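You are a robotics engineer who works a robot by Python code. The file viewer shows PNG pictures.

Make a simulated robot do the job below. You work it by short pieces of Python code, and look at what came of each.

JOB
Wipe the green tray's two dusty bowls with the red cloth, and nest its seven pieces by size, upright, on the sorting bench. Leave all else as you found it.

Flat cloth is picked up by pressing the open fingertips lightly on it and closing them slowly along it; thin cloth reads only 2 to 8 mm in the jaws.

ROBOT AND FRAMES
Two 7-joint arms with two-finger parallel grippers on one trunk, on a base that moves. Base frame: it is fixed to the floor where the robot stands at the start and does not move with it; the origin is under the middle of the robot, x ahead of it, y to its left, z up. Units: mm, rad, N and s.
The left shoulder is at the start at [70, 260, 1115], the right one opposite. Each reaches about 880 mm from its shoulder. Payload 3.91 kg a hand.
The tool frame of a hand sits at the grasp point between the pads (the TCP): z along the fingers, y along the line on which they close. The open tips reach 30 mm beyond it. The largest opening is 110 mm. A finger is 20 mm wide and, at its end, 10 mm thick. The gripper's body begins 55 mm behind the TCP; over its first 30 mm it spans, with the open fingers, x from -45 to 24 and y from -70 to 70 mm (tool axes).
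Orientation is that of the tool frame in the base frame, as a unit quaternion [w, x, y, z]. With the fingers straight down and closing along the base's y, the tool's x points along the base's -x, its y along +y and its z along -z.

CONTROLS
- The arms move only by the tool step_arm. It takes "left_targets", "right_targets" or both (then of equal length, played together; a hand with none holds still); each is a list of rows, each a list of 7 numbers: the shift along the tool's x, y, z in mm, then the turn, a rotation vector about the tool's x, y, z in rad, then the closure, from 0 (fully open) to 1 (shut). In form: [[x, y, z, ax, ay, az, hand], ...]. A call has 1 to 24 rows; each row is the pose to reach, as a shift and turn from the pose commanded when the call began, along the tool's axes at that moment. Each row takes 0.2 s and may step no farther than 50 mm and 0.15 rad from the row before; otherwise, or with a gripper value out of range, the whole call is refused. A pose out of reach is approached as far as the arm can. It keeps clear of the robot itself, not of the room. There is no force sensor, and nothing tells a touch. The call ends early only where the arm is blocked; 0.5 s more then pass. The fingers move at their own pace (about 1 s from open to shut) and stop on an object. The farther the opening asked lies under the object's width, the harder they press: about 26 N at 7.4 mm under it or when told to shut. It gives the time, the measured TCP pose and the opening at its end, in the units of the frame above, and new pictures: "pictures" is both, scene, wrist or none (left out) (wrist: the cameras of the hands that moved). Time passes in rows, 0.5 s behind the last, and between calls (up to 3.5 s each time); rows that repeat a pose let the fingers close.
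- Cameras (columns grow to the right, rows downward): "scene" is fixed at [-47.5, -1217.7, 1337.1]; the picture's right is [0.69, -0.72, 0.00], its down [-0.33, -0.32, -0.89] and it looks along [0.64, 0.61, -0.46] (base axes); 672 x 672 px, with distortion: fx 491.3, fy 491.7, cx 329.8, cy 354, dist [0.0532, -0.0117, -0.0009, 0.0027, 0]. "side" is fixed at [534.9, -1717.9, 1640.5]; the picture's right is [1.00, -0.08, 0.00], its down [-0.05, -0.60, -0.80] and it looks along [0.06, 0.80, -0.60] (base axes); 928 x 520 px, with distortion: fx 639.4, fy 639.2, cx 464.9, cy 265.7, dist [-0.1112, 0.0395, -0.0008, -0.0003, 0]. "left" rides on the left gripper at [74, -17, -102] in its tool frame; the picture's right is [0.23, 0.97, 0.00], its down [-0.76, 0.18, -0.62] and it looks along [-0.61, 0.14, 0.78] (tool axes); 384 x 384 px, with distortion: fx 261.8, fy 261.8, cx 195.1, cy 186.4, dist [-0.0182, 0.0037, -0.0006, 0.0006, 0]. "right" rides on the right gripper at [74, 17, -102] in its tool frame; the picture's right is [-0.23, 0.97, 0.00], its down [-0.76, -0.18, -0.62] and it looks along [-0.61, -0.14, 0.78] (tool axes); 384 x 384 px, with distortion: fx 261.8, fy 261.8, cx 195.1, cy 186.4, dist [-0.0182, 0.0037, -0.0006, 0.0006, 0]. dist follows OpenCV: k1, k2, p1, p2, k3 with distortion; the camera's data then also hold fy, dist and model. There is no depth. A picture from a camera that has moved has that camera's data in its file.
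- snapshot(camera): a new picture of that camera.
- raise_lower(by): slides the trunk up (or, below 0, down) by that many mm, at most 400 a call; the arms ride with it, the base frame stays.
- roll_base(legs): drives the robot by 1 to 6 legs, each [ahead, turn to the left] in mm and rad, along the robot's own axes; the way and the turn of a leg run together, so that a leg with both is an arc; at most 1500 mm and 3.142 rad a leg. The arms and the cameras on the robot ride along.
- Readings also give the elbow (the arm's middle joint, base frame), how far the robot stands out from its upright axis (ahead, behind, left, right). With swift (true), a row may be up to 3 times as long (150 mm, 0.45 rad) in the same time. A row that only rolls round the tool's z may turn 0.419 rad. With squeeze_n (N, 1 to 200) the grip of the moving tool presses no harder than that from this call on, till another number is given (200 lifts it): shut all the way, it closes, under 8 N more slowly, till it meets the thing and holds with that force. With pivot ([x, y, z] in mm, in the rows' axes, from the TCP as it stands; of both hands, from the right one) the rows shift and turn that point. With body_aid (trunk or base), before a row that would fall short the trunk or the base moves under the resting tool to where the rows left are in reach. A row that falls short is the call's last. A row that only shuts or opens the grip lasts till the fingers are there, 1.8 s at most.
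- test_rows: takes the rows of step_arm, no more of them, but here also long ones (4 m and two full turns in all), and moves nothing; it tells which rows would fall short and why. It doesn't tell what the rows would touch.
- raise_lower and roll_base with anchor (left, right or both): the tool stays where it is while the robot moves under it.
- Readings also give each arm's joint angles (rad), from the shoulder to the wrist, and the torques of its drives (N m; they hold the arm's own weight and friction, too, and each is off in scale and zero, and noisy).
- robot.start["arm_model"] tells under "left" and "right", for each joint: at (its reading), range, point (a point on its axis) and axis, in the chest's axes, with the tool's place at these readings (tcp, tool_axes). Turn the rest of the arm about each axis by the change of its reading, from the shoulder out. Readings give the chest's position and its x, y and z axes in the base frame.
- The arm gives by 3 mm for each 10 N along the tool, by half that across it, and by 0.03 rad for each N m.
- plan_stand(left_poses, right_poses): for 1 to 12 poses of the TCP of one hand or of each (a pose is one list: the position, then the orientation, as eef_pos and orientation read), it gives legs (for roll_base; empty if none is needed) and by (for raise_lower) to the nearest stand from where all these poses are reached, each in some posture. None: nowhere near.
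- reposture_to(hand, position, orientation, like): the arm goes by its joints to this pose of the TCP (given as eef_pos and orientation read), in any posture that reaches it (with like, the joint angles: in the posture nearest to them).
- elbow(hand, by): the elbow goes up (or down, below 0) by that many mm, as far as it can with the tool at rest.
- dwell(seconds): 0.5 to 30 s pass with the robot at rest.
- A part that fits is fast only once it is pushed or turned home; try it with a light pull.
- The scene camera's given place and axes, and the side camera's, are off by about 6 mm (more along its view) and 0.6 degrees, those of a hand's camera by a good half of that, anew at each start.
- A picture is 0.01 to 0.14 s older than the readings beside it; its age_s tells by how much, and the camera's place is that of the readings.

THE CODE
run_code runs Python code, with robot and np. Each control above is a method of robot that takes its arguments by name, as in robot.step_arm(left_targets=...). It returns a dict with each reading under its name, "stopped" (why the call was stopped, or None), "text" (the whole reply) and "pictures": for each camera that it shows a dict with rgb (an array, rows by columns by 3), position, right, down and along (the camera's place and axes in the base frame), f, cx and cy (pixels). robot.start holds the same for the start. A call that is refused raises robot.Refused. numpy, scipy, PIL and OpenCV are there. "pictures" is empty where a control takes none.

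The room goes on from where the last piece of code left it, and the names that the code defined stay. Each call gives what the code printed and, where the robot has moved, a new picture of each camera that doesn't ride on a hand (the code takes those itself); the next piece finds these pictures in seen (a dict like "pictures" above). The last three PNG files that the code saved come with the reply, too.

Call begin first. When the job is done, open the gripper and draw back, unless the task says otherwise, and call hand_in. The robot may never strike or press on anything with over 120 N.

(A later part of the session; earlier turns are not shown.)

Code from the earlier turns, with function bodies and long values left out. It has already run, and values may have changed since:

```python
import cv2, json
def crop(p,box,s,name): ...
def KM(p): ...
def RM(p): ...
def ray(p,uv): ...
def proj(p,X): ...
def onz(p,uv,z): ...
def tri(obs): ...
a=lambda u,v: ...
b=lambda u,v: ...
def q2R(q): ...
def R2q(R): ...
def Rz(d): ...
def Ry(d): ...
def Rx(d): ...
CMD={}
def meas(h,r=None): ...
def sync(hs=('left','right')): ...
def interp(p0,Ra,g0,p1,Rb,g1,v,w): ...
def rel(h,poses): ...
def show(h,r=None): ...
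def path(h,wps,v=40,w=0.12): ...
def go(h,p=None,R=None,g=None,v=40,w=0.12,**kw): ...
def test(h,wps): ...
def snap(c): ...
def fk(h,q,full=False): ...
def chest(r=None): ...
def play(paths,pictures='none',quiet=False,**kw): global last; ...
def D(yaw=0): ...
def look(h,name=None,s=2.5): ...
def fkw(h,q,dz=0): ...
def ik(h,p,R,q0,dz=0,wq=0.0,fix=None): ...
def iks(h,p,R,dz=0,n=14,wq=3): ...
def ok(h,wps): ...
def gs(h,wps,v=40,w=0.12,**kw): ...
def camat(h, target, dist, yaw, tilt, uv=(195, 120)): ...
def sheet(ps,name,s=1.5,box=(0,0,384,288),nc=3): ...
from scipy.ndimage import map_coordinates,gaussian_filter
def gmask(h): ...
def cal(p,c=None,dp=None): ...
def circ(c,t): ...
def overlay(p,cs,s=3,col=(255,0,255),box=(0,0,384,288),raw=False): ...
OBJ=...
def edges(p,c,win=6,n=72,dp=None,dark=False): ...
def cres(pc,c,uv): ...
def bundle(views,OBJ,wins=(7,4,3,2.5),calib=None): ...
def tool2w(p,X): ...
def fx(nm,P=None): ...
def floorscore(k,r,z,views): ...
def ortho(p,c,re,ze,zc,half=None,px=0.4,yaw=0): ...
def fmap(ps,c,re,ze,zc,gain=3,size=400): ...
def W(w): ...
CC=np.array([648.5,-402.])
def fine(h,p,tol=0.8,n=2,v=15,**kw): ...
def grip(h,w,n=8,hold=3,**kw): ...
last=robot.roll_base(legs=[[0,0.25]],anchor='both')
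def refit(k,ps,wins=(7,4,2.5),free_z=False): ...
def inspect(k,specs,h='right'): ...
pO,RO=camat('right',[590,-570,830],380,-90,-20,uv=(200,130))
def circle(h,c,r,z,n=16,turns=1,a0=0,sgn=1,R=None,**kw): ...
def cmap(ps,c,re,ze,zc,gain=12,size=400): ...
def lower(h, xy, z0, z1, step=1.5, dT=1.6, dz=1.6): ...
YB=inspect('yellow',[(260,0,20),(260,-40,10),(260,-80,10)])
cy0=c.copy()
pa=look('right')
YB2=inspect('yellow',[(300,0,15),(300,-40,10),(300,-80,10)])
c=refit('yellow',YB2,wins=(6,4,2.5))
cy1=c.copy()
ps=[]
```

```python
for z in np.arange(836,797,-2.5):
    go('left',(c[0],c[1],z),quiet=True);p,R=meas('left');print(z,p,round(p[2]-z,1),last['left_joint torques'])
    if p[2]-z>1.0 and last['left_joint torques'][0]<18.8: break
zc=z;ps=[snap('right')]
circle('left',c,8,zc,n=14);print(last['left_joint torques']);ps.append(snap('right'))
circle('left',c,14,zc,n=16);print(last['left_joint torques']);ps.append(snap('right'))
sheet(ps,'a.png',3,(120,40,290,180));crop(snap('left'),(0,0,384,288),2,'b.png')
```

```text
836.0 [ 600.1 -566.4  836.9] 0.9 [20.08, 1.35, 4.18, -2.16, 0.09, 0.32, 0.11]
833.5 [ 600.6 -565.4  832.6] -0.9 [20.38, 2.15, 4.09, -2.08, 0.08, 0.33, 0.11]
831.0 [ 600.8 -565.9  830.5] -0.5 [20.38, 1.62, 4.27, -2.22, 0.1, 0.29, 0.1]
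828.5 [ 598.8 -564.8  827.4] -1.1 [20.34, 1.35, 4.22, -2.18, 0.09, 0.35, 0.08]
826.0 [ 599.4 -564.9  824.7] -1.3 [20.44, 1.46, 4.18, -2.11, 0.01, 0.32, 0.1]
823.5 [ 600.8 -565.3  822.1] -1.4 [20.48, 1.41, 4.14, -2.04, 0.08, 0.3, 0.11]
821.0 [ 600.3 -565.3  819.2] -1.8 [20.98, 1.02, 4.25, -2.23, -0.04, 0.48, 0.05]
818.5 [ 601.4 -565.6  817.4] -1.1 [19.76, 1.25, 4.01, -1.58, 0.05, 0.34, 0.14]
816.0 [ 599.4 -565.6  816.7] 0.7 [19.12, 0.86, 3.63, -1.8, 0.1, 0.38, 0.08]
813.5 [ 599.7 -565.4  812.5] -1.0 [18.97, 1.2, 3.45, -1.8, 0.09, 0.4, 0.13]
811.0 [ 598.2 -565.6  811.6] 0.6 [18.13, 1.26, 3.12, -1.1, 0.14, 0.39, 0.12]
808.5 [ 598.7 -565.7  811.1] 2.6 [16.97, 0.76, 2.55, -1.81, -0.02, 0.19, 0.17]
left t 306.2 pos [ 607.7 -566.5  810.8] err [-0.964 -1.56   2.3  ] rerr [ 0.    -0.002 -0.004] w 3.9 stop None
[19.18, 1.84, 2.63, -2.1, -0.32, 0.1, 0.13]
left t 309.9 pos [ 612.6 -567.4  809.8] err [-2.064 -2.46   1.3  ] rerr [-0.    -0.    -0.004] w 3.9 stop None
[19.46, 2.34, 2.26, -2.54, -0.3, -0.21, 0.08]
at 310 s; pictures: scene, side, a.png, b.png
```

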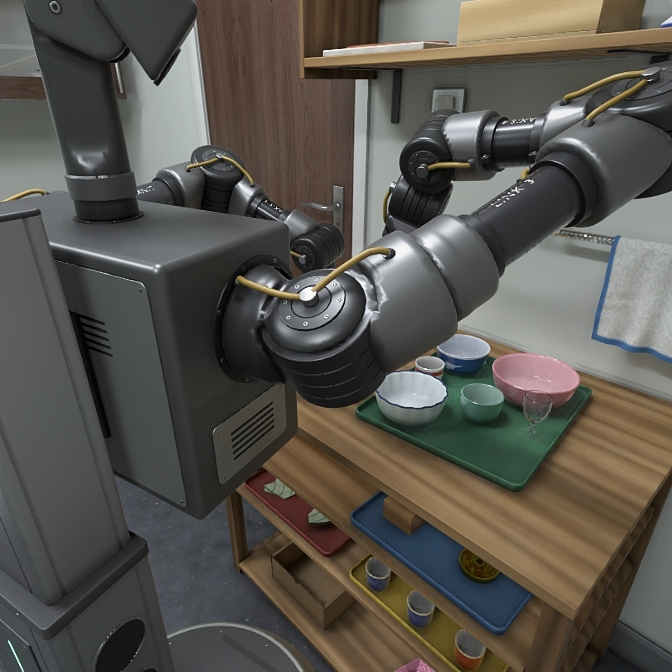

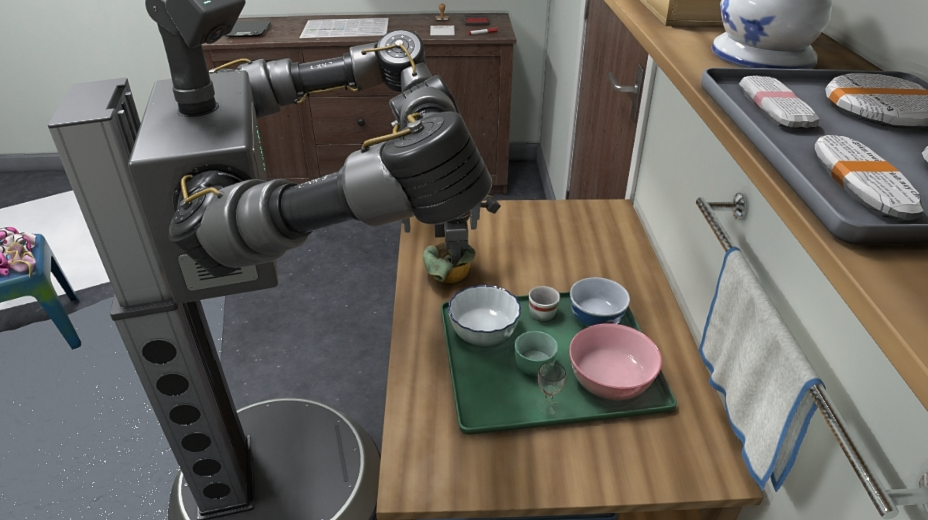

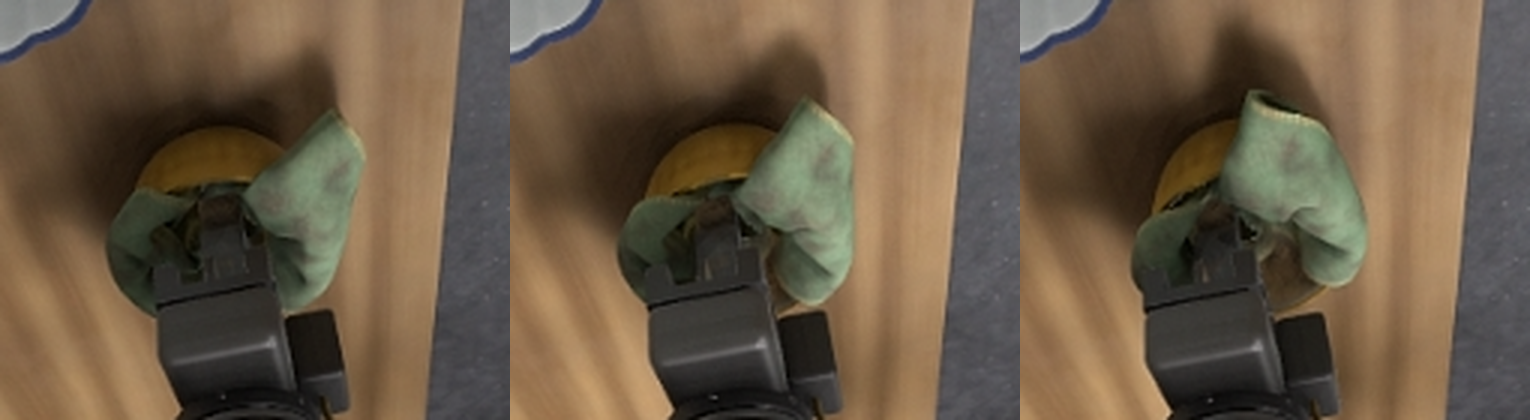

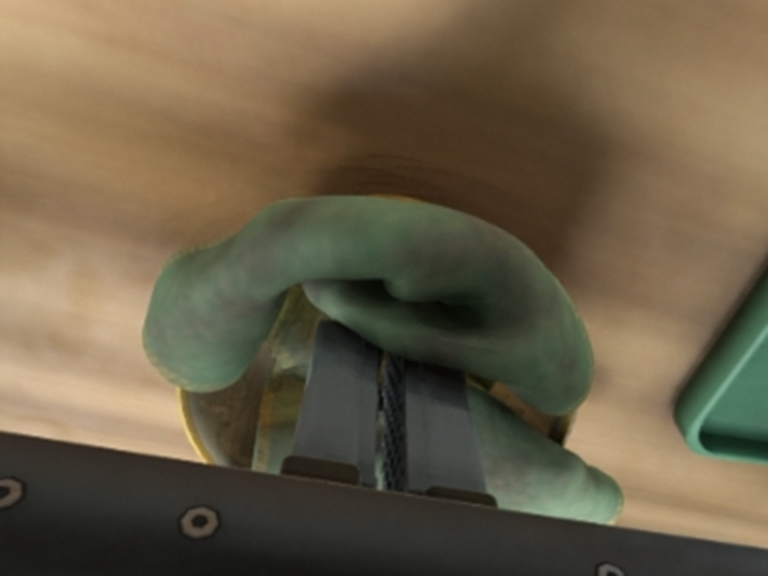

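```python
ps=[]
circle('left',c,17,808.5,n=18,sgn=-1);print(last['left_joint torques']);ps.append(snap('right'))
go('left',(c[0],c[1],808.5),v=6,quiet=True)
gs('left',[(None,D(40))],w=0.1)
circle('left',c,16,808,n=18,sgn=1);print(last['left_joint torques']);ps.append(snap('right'))
go('left',(c[0],c[1],808.5),v=6,quiet=True)
gs('left',[(None,D(0))],w=0.1)
circle('left',c,16,808,n=18,sgn=-1);print(last['left_joint torques']);ps.append(snap('right'))
go('left',(c[0],c[1],809),v=6,quiet=True)
go('left',(c[0],c[1],830),v=5);ps.append(snap('right'))
go('left',(c[0],c[1],850),v=5);ps.append(snap('right'))
sheet(ps,'a.png',3,(120,40,290,180))
```

```text
left t 314.1 pos [ 615.7 -564.7  810.8] err [-1.964  0.24   2.3  ] rerr [ 0.004 -0.002 -0.004] w 3.9 stop None
[19.07, 0.82, 3.75, -2.67, 0.64, -0.17, 0.11]
left t 317.1 pos [ 599.2 -565.6  810.4] err [-1.464 -0.66   1.9  ] rerr [-0.002 -0.001 -0.004] w 3.9 stop None
left t 321.8 pos [ 615.8 -566.   810.4] err [-0.864 -1.06   2.4  ] rerr [-0.003  0.001 -0.002] w 3.9 stop None
[19.59, 2.29, 2.49, -1.83, -0.48, -0.1, 0.21]
left t 324.7 pos [ 600.4 -565.7  810.6] err [-0.264 -0.76   2.1  ] rerr [ 0.004 -0.004  0.004] w 3.9 stop None
left t 329.2 pos [ 614.2 -564.9  810.5] err [-2.464  0.04   2.5  ] rerr [ 0.008 -0.     0.004] w 3.9 stop None
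[19.64, 0.65, 4.05, -2.3, 0.45, 0.01, 0.13]
left t 331.6 pos [ 600.6 -565.6  830.1] err [-0.064 -0.66   0.1  ] rerr [ 0.006 -0.004  0.002] w 3.9 stop None
left t 332.9 pos [ 600.4 -566.1  849.6] err [-0.264 -1.16  -0.4  ] rerr [ 0.006 -0.002  0.   ] w 3.9 stop None
at 333 s; pictures: scene, side, a.png
```

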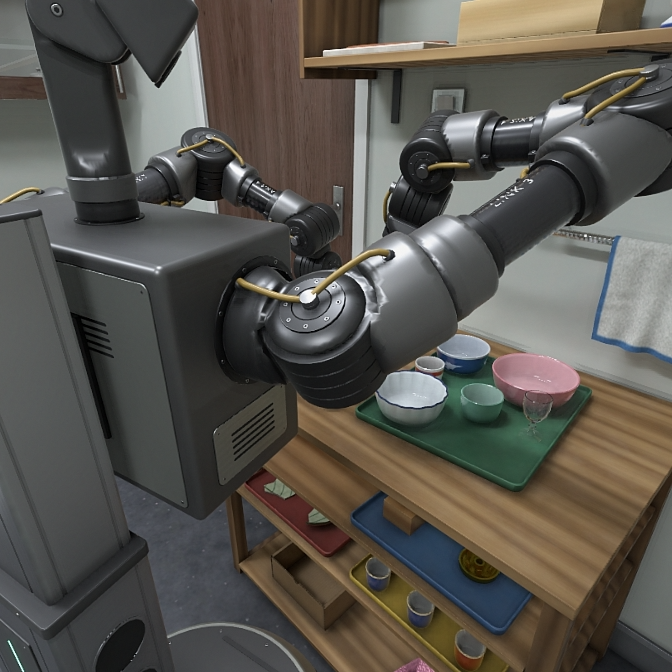

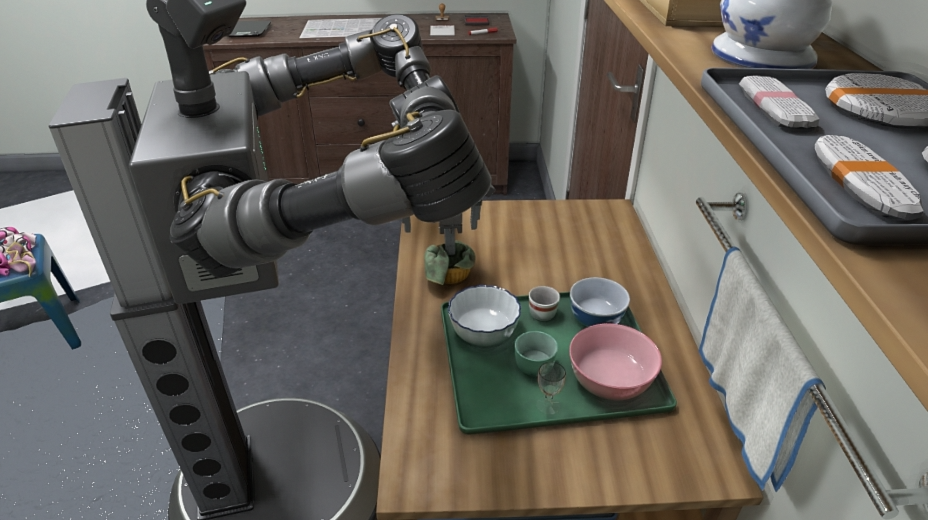

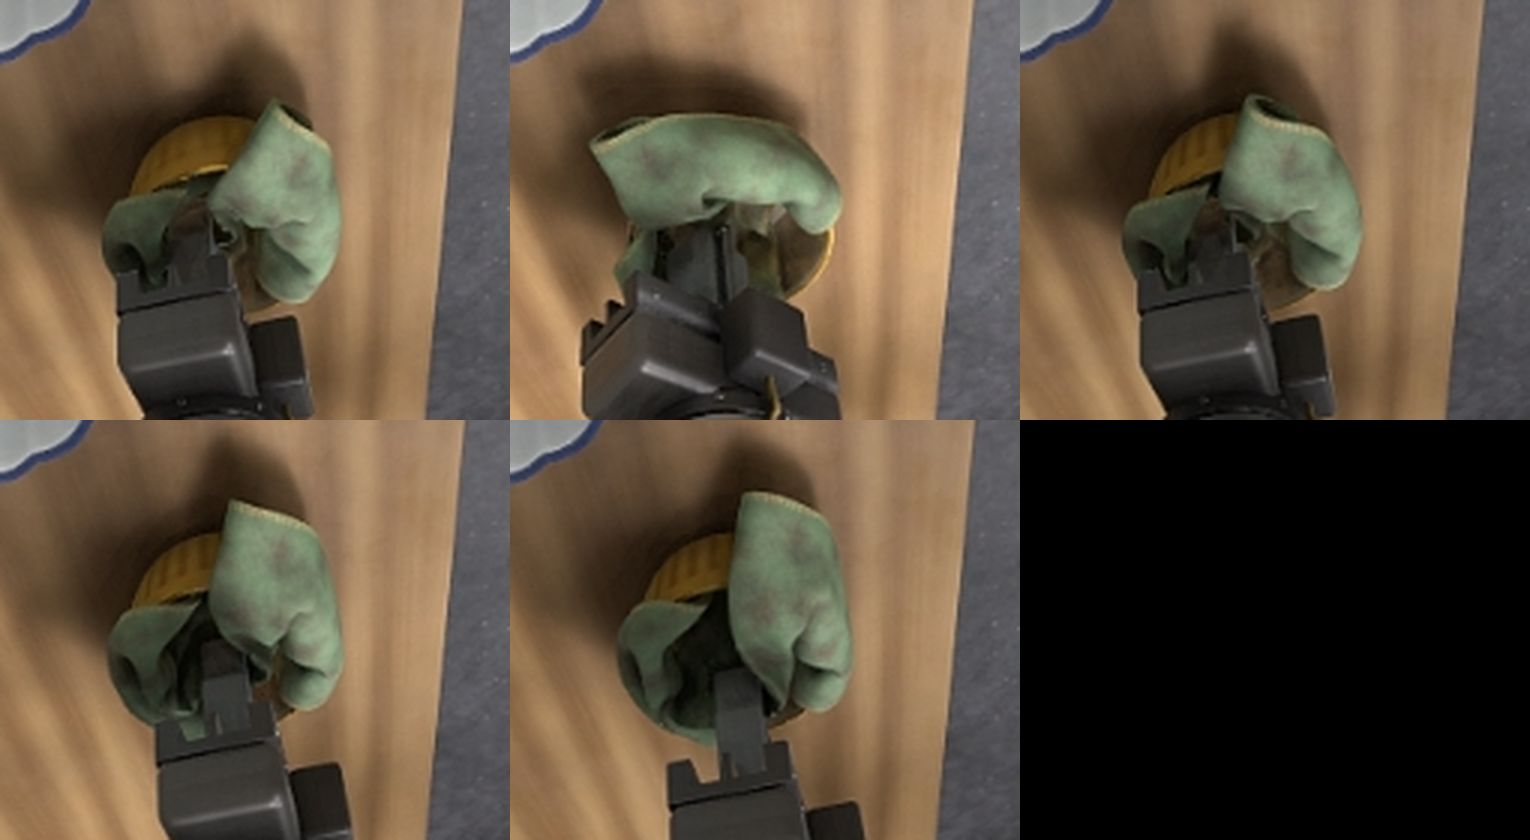

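```python
go('left',(c[0],c[1],920),v=8);go('left',(c[0],c[1],1010),v=15)
gs('left',[((640,-300,1010),D(0))],v=25)
YA=inspect('yellow',[(300,-80,10),(300,-40,10),(300,0,15)])[::-1];c=refit('yellow',YA,wins=(10,6,3))
sheet(YB2+YA,'a.png',4,(130,40,260,170))
sheet([cmap(YB2,cy1,38,770,765,8),cmap(YA,c,38,770,765,8),fmap(YA,c,38,770,765)],'b.png',1.3,(0,0,400,400))
```

```text
left t 335.1 pos [ 600.2 -565.   919.9] err [-0.464 -0.06  -0.1  ] rerr [ 0.008 -0.002  0.004] w 3.9 stop None
left t 336.9 pos [ 599.4 -565.2 1012.3] err [-1.264 -0.26   2.3  ] rerr [ 0.004 -0.002  0.004] w 3.9 stop None
left t 339.9 pos [ 640.1 -301.4 1009.9] err [ 0.1 -1.4 -0.1] rerr [ 0.008 -0.002  0.002] w 3.9 stop None
yellow [ 599.152 -573.006  814.5     49.64 ] med 0.77 n 198
at 346 s; pictures: scene, side, a.png, b.png
```

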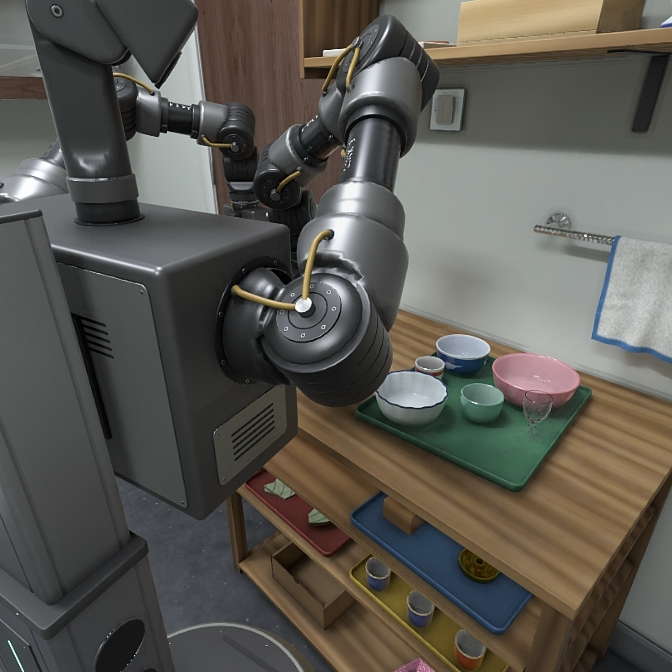

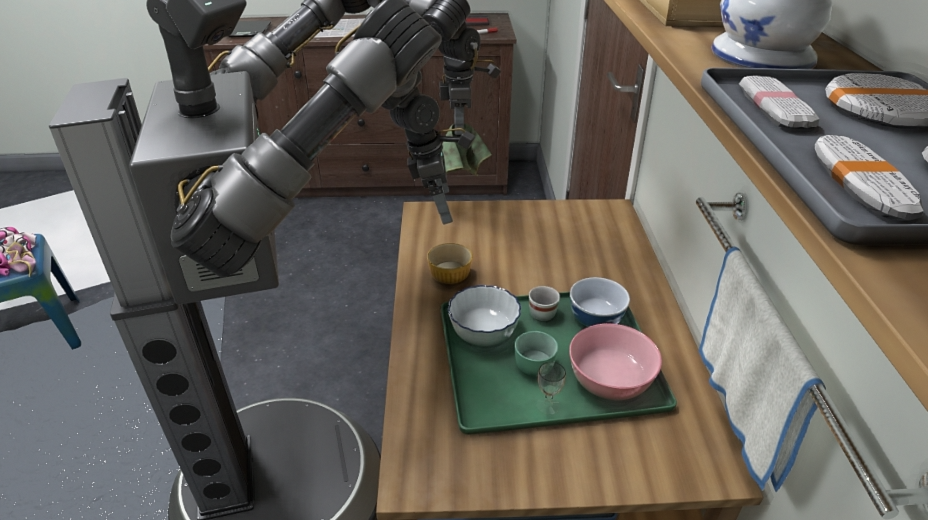

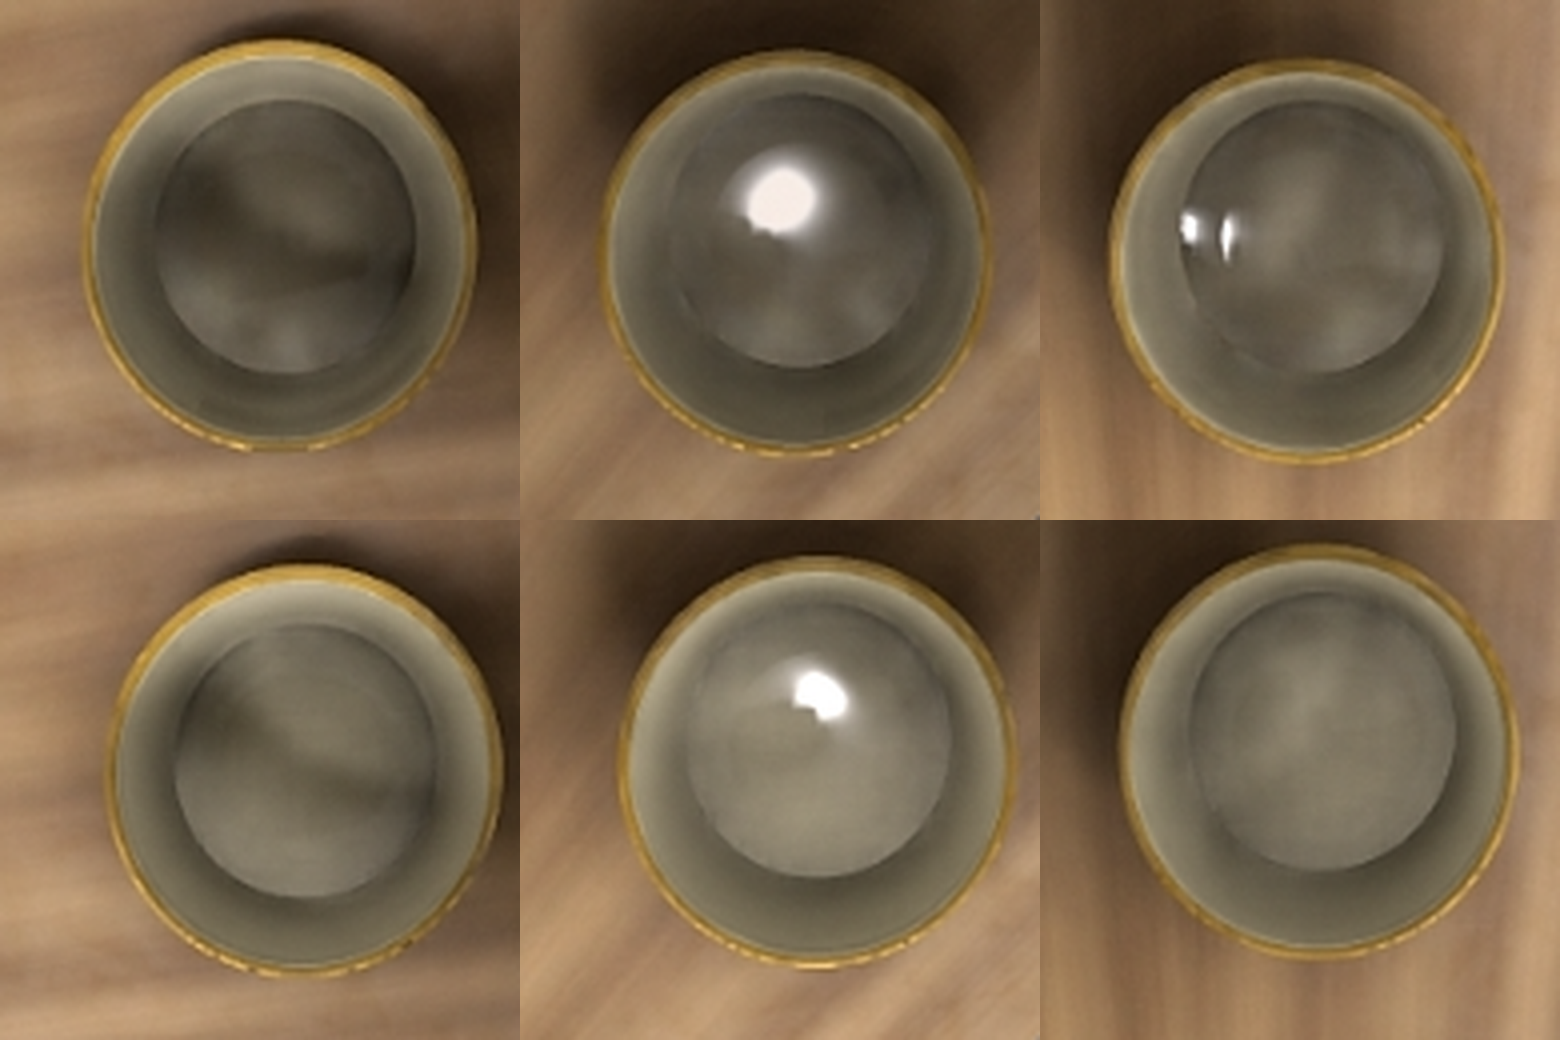

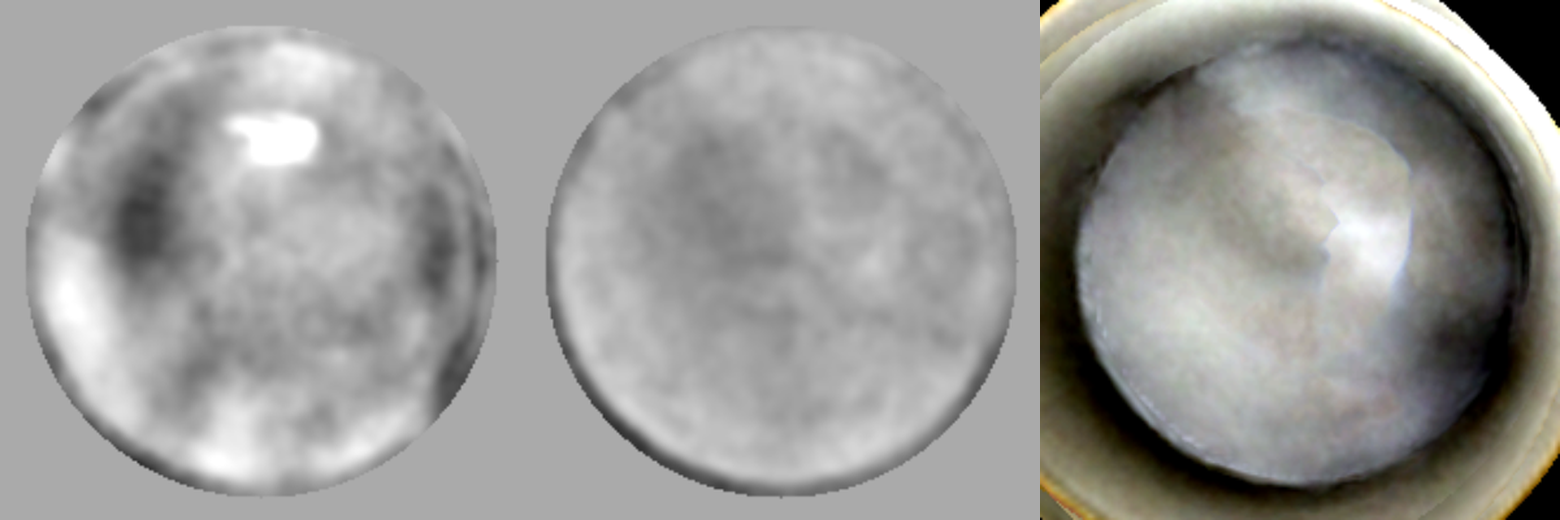

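```python
cy2=c.copy()
gs('right',[((590,-700,1000),D(-85)),(pO,RO)])
gs('left',[((c[0],c[1],1010),D(-60))],v=20)
ps=[]
go('left',(c[0],c[1],840),v=8);ps.append(snap('right'));print(last['left_joint torques'])
for z in np.arange(830,797,-2.5):
    go('left',(c[0],c[1],z),quiet=True);p,R=meas('left');print(z,p,round(p[2]-z,1),last['left_joint torques'])
    if p[2]-z>1.0 and last['left_joint torques'][0]<18.8 or p[2]-z>3: break
zc=z;ps.append(snap('right'))
circle('left',c,10,zc,n=14);print(last['left_joint torques']);ps.append(snap('right'))
sheet(ps,'a.png',3,(120,40,290,180))
```

```text
right t 349.9 pos [ 572.8 -740.2 1021.8] err [-3.459 -1.383  0.052] rerr [ 0.003 -0.005 -0.002] w 109.9 stop None
left t 353.4 pos [ 599.5 -574.  1009.1] err [ 0.348 -0.994 -0.9  ] rerr [ 0.004 -0.005 -0.002] w 3.8 stop None
left t 358.3 pos [ 599.8 -573.8  839. ] err [ 0.648 -0.794 -1.   ] rerr [ 0.004 -0.005 -0.002] w 3.8 stop None
[20.29, 2.53, 3.76, -2.11, 0.1, 0.33, 0.05]
830.0 [ 600.3 -574.7  830.1] 0.1 [20.38, 2.11, 3.8, -2.25, 0.09, 0.39, 0.02]
827.5 [ 600.4 -573.6  827.6] 0.1 [20.08, 1.94, 3.7, -2.44, 0.1, 0.29, 0.07]
825.0 [ 599.1 -573.1  825.7] 0.7 [20.01, 2.51, 3.77, -2.26, -0.01, 0.32, 0.09]
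822.5 [ 598.7 -573.   823.6] 1.1 [19.85, 1.67, 3.62, -2.64, 0.11, 0.33, 0.02]
820.0 [ 599.9 -572.2  820.9] 0.9 [19.96, 2.09, 3.76, -2.26, 0.08, 0.3, 0.05]
817.5 [ 599.4 -573.9  818.4] 0.9 [19.54, 1.42, 3.35, -2.47, 0.1, 0.32, 0.02]
815.0 [ 598.1 -573.6  815.5] 0.5 [19.77, 2.47, 3.63, -1.85, 0.03, 0.34, 0.08]
812.5 [ 599.3 -571.9  813.1] 0.6 [19.4, 1.48, 3.69, -1.64, -0.11, 0.26, 0.1]
810.0 [ 598.5 -573.4  811.6] 1.6 [18.99, 1.64, 3.06, -2.01, 0.02, 0.26, 0.08]
807.5 [ 598.9 -572.6  809.5] 2.0 [18.44, 1.45, 2.56, -2.03, 0.05, 0.33, 0.09]
left t 368.1 pos [ 608.9 -573.8  810.9] err [-0.252 -0.794  3.4  ] rerr [ 0.002 -0.004 -0.002] w 3.8 stop None
[19.26, 2.74, 2.18, -2.01, -0.19, 0.12, 0.06]
at 368 s; pictures: scene, side, a.png
```

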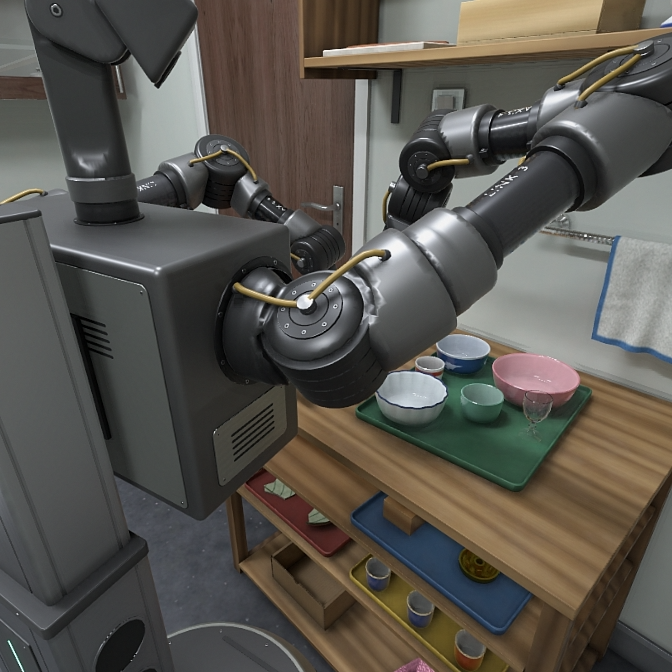

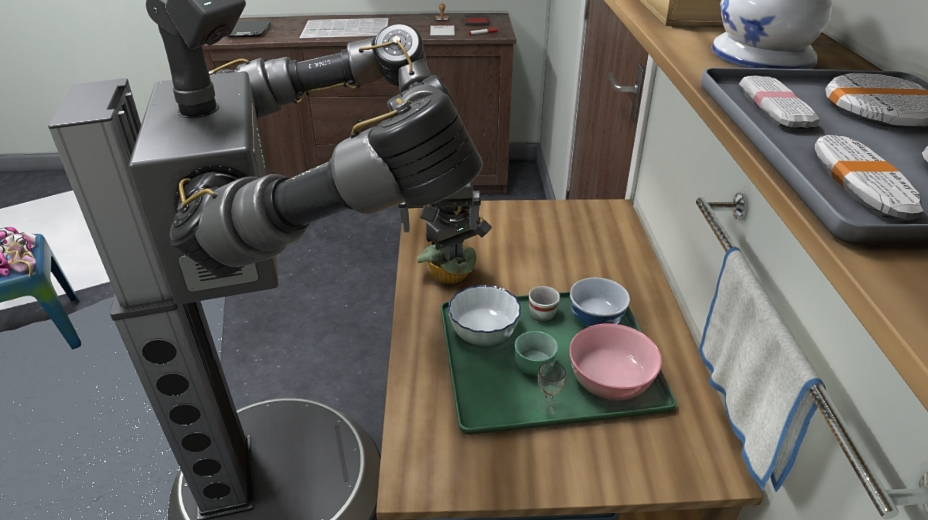

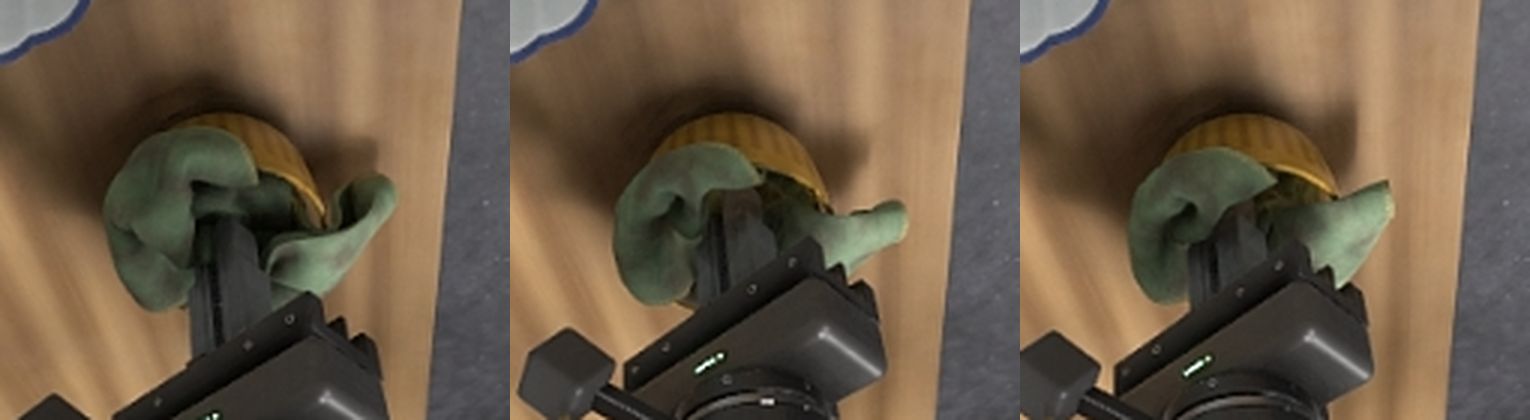

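```python
circle('left',c,15,807.5,n=18,sgn=1);print(last['left_joint torques'])
circle('left',c,17,807.5,n=18,sgn=-1);print(last['left_joint torques'])
go('left',(c[0],c[1],808),v=6,quiet=True)
gs('left',[(None,D(-25))],w=0.1)
circle('left',c,15,807.5,n=18,sgn=1);print(last['left_joint torques'])
go('left',(c[0],c[1],808),v=6,quiet=True)
go('left',(c[0],c[1],850),v=5);pa=snap('right')
go('left',(c[0],c[1],920),v=8);go('left',(c[0],c[1],1010),v=15)
gs('left',[((640,-300,1010),D(0))],v=25)
YA2=inspect('yellow',[(300,-80,10),(300,-40,10),(300,0,15)])[::-1];c=refit('yellow',YA2,wins=(10,6,3))
def rgmap(ps,c,re,ze,zc,size=400):
    L=[];B=[]
    for p in ps:
        im,r=ortho(p,c,re,ze,zc)
        ch=np.log(im[...,0]/im[...,1]);ch[np.nanmax(im,2)>200]=np.nan;L.append(ch)
        B.append([np.nanmedian(im[(r>a_)&(r<a_+9)][:,1]).round() for a_ in(0,9,18,27)])
    m=np.nanmedian(L,0);print('R/G',[np.nanmedian(m[(r>a_)&(r<a_+9)]).round(3) for a_ in(0,9,18,27)],'G',np.array(B).tolist())
    m=gaussian_filter(np.nan_to_num(m),3);m[r>re]=0
    return cv2.resize(np.repeat(np.clip(255-2500*m,0,255).astype(np.uint8)[...,None],3,2),(size,size))
sheet(YA+YA2,'a.png',4,(130,40,260,170))
sheet([rgmap(YB2,cy1,38,770,765),rgmap(YA,cy2,38,770,765),rgmap(YA2,c,38,770,765)],'b.png',1.3,(0,0,400,400))
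```

```text
left t 372.3 pos [ 613.6 -574.1  809.9] err [-0.552 -1.094  2.4  ] rerr [ 0.002 -0.001 -0.003] w 3.8 stop None
[19.02, 2.86, 1.93, -2.45, -0.11, -0.01, 0.09]
left t 376.5 pos [ 614.3 -572.8  809.4] err [-1.852  0.206  1.9  ] rerr [ 0.01  -0.003 -0.002] w 3.8 stop None
[18.48, 1.22, 3.53, -2.55, 0.73, -0.03, 0.06]
left t 379.5 pos [ 600.2 -571.8  809.8] err [1.048 1.206 1.8  ] rerr [-0.001 -0.004  0.001] w 3.7 stop None
left t 384.0 pos [ 612.1 -576.   809.2] err [-2.052 -2.994  1.7  ] rerr [ 0.003 -0.003 -0.005] w 3.7 stop None
[18.9, 2.13, 2.05, -2.72, -0.26, -0.2, 0.16]
left t 387.3 pos [ 597.4 -572.9  850.5] err [-1.752  0.106  0.5  ] rerr [ 0.003 -0.005 -0.005] w 3.7 stop None
left t 389.7 pos [ 598.7 -575.2  919.6] err [-0.452 -2.194 -0.4  ] rerr [ 0.003 -0.005 -0.005] w 3.7 stop None
left t 391.3 pos [ 597.  -574.  1009.9] err [-2.152 -0.994 -0.1  ] rerr [ 0.003 -0.005 -0.005] w 3.7 stop None
left t 394.4 pos [ 640.4 -300.5 1009.6] err [ 0.4 -0.5 -0.4] rerr [ 0.002 -0.004 -0.004] w 4.1 stop None
yellow [ 596.994 -572.816  814.5     49.64 ] med 0.65 n 203
R/G [np.float64(0.094), np.float64(0.097), np.float64(0.095), np.float64(0.092)] G [[64.0, 73.0, 74.0, 74.0], [126.0, 92.0, 86.0, 80.0], [102.0, 96.0, 91.0, 85.0]]
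R/G [np.float64(0.078), np.float64(0.076), np.float64(0.074), np.float64(0.072)] G [[96.0, 104.0, 105.0, 99.0], [134.0, 139.0, 131.0, 119.0], [121.0, 120.0, 113.0, 103.0]]
R/G [np.float64(0.076), np.float64(0.075), np.float64(0.073), np.float64(0.072)] G [[88.0, 95.0, 93.0, 90.0], [180.0, 142.0, 130.0, 117.0], [124.0, 120.0, 113.0, 99.0]]
at 400 s; pictures: scene, side, a.png, b.png
```

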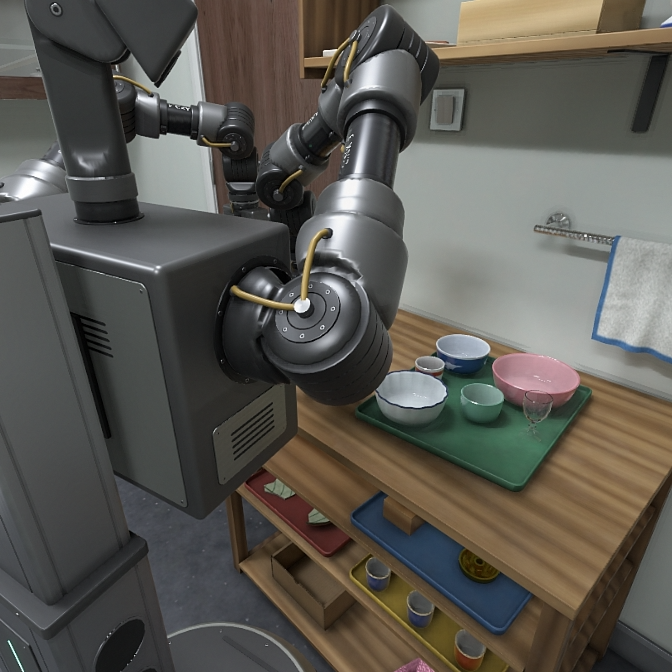

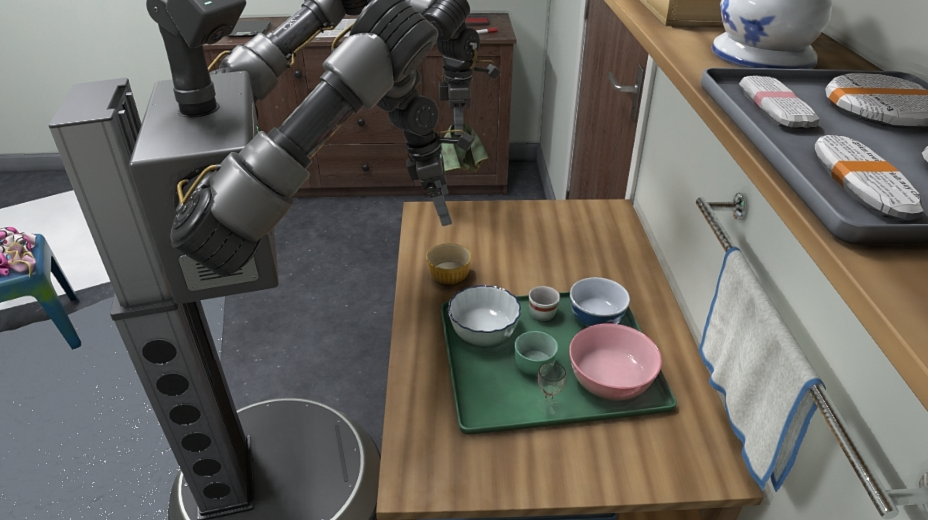

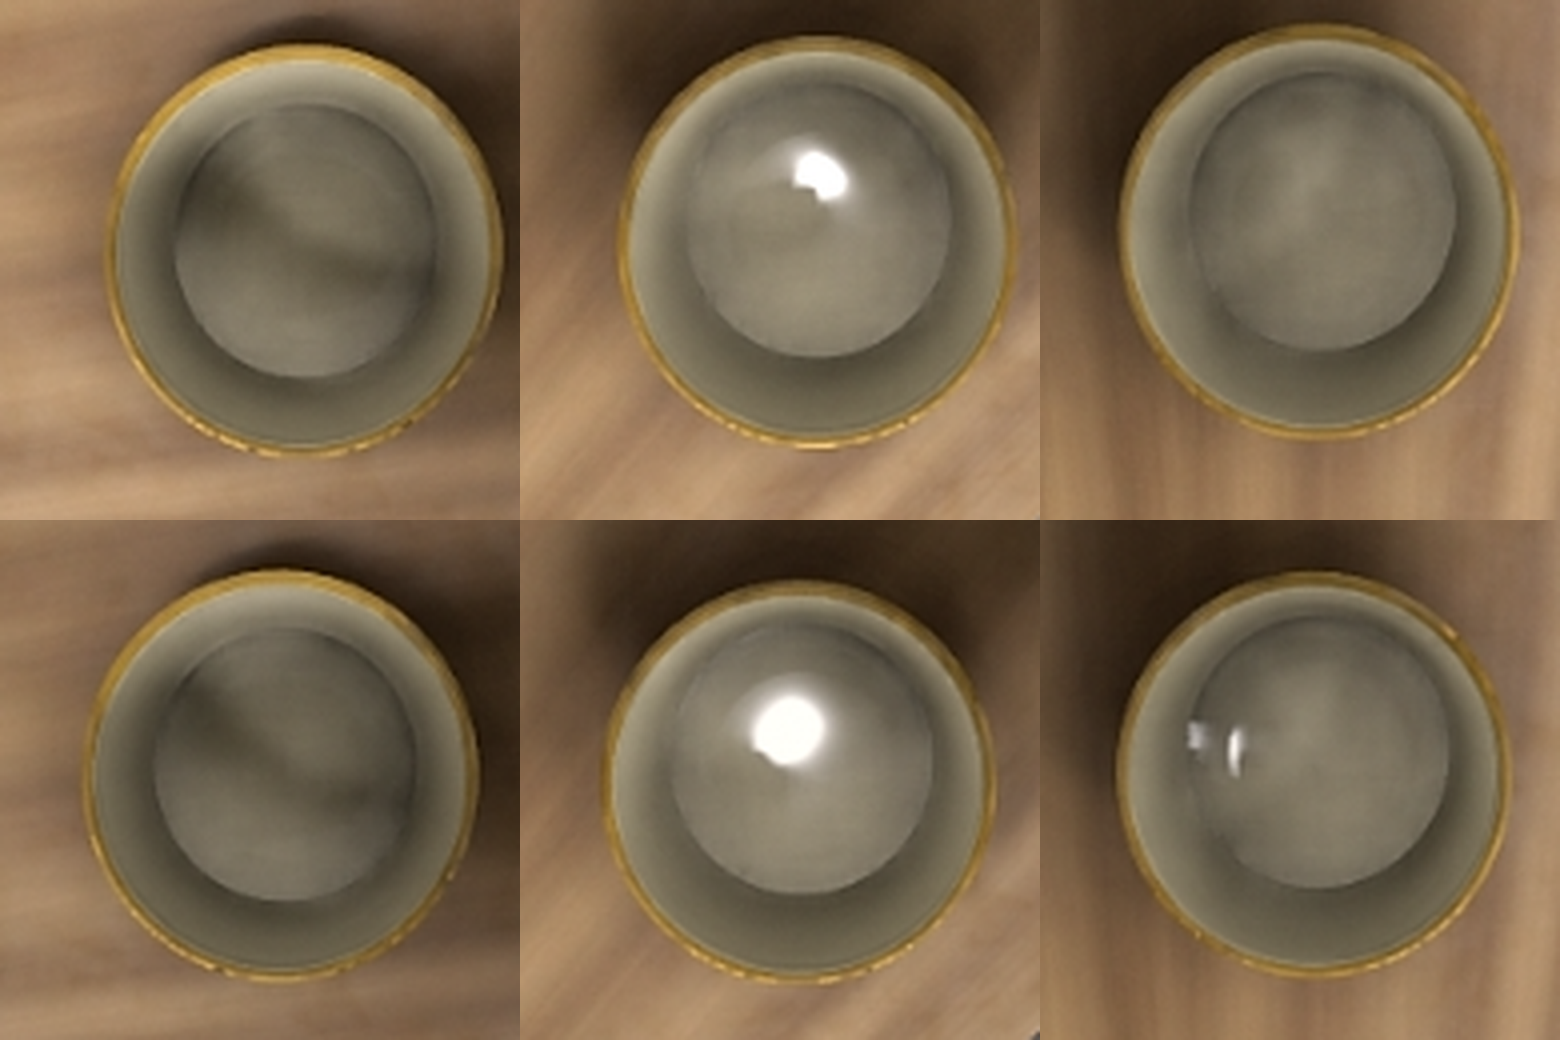

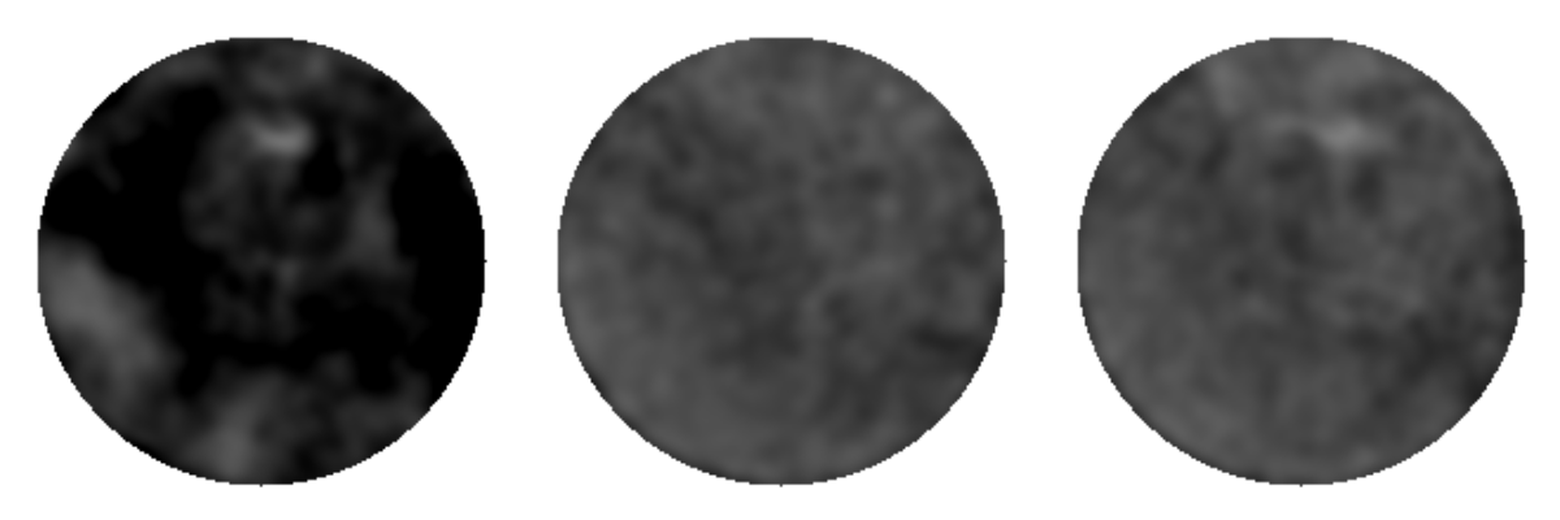

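```python
gs('right',[((c[0],c[1],900),D(0),W(50))]);fine('right',(c[0],c[1],825.5),tol=1.6)
grip('right',76,6)
go('right',CMD['right'][0]+[0,0,10],v=4);pa=look('right');assert last['right_gripper_width']<72
go('right',(c[0],c[1],920),v=10);gs('right',[((645,-950,920),None)],v=20)
print(lower('right',(645,-950),837,827))
grip('right',50,4);go('right',(645,-950,960),v=20);grip('right',110,2,1,quiet=True)
OBJ['yellow']=np.array([645,-950,819,49.64])
pO2,RO2=camat('right',[648,-420,790],470,-90,-12,uv=(200,125));print(pO2)
gs('right',[((600,-800,1030),D(-60)),(pO2+[0,-20,0],RO2)])
gs('left',[((*CC,980),D(-4))],v=15)
crop(snap('right'),(0,0,384,288),2,'a.png')
```

```text
right t 401.7 pos [ 596.7 -572.   900.5] err [-0.294  0.816  0.5  ] rerr [-0.002 -0.    -0.002] w 49.6 stop None
right t 403.9 pos [ 595.4 -572.7  825.5] err [0.651 0.21  0.16 ] rerr [-0.002 -0.002 -0.002] w 49.6 stop None
right t 415.7 pos [ 596.6 -574.   824.2] err [ 1.851 -1.09  -1.14 ] rerr [-0.002 -0.    -0.002] w 68.8 stop None
right t 416.7 pos [ 596.  -573.6  832.6] err [ 1.251 -0.69  -2.74 ] rerr [-0.002 -0.    -0.002] w 68.8 stop None
right t 419.1 pos [ 596.1 -573.5  918.8] err [-0.894 -0.684 -1.2  ] rerr [-0.002 -0.    -0.002] w 68.8 stop None
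right t 423.7 pos [ 646.8 -953.1  918. ] err [ 1.8 -3.1 -2. ] rerr [-0.    -0.    -0.002] w 68.8 stop None
  z 835.5 [ 645.3 -950.4  834. ] lag 0.1 dT -0.4 68.8
  z 834.0 [ 644.9 -948.9  832. ] lag -0.4 dT -0.3 68.8
  z 832.5 [ 644.5 -949.6  831.5] lag 0.6 dT -0.4 68.8
  z 831.0 [ 643.7 -949.3  829.9] lag 0.5 dT -0.3 68.8
  z 829.5 [ 643.5 -949.7  829.6] lag 1.7 dT -0.3 68.8
  z 828.0 [ 643.4 -949.8  829.6] lag 3.2 dT -2.4 68.8
True
right t 431.1 pos [ 644.9 -949.4  828.7] err [-0.1  0.6  0.7] rerr [-0.     0.002 -0.002] w 49.8 stop None
right t 432.9 pos [ 643.3 -950.1  959.1] err [-1.7 -0.1 -0.9] rerr [ 0.002  0.002 -0.   ] w 49.8 stop None
[ 628.704 -609.385 1079.122]
right t 437.9 pos [ 629.7 -629.6 1078.2] err [ 0.996 -0.215 -0.922] rerr [-0.004 -0.001 -0.   ] w 110.2 stop None
left t 440.2 pos [ 648.3 -401.5  979.4] err [-0.2  0.5 -0.6] rerr [ 0.006 -0.     0.004] w 4.1 stop None
at 440 s; pictures: scene, side, a.png
```

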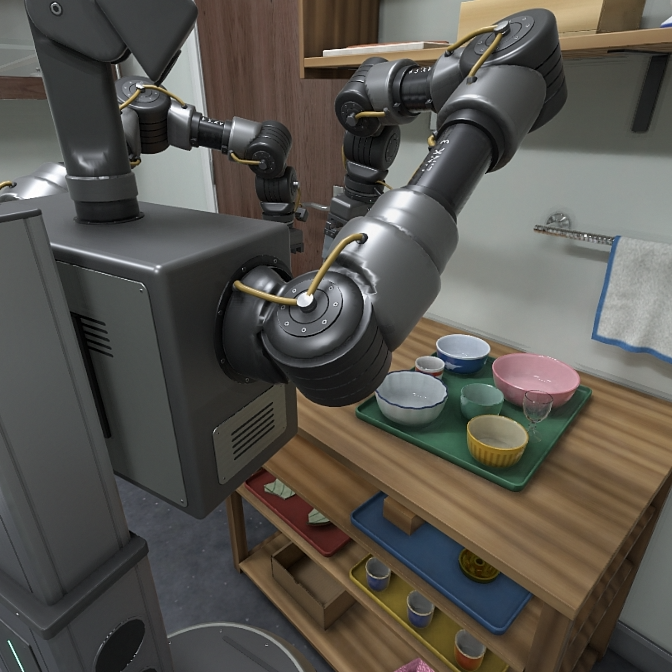

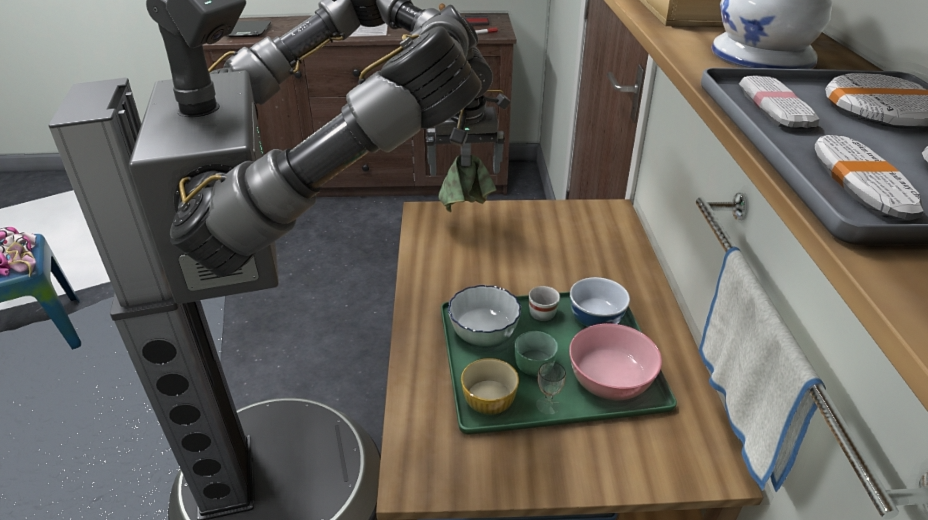

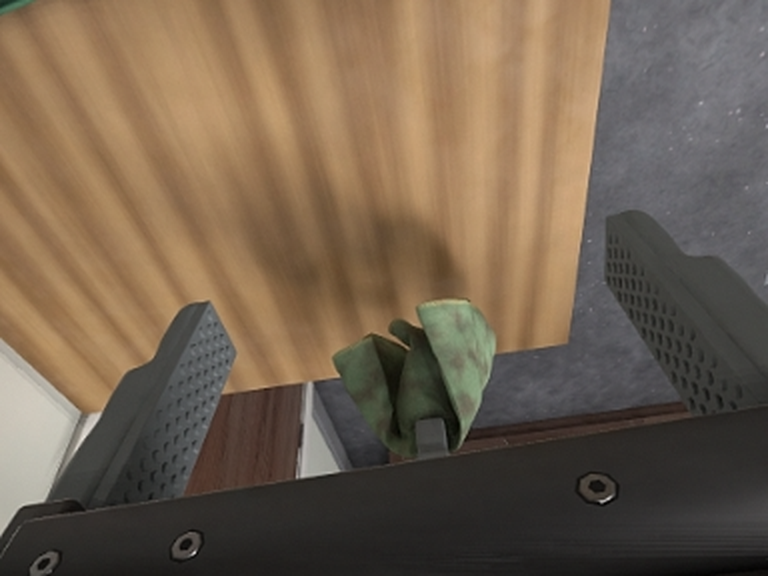

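```python
print(last['right_elbow'],last['left_elbow'])
ps=[]
for z in(920,890,860,835,815):
    go('left',(*CC,z),v=8,quiet=True);ps.append(snap('right'));print(z,last['left_joint torques'])
ps.append(snap('left'))
sheet(ps[:5],'a.png',2.5,(100,40,320,240))
```

```text
[562.8, -926.4, 1344.6] [451.0, -269.8, 1295.6]
920 [22.63, 0.62, 4.51, -2.92, 0.08, 0.29, 0.13]
890 [22.43, 0.63, 4.46, -2.55, 0.03, 0.35, 0.13]
860 [21.67, 0.53, 4.03, -2.99, 0.08, 0.3, 0.08]
835 [22.33, 0.49, 4.5, -2.19, 0.08, 0.3, 0.18]
815 [23.12, 0.62, 4.12, -1.94, 0.13, 0.32, 0.14]
at 451 s; pictures: scene, side, a.png
```

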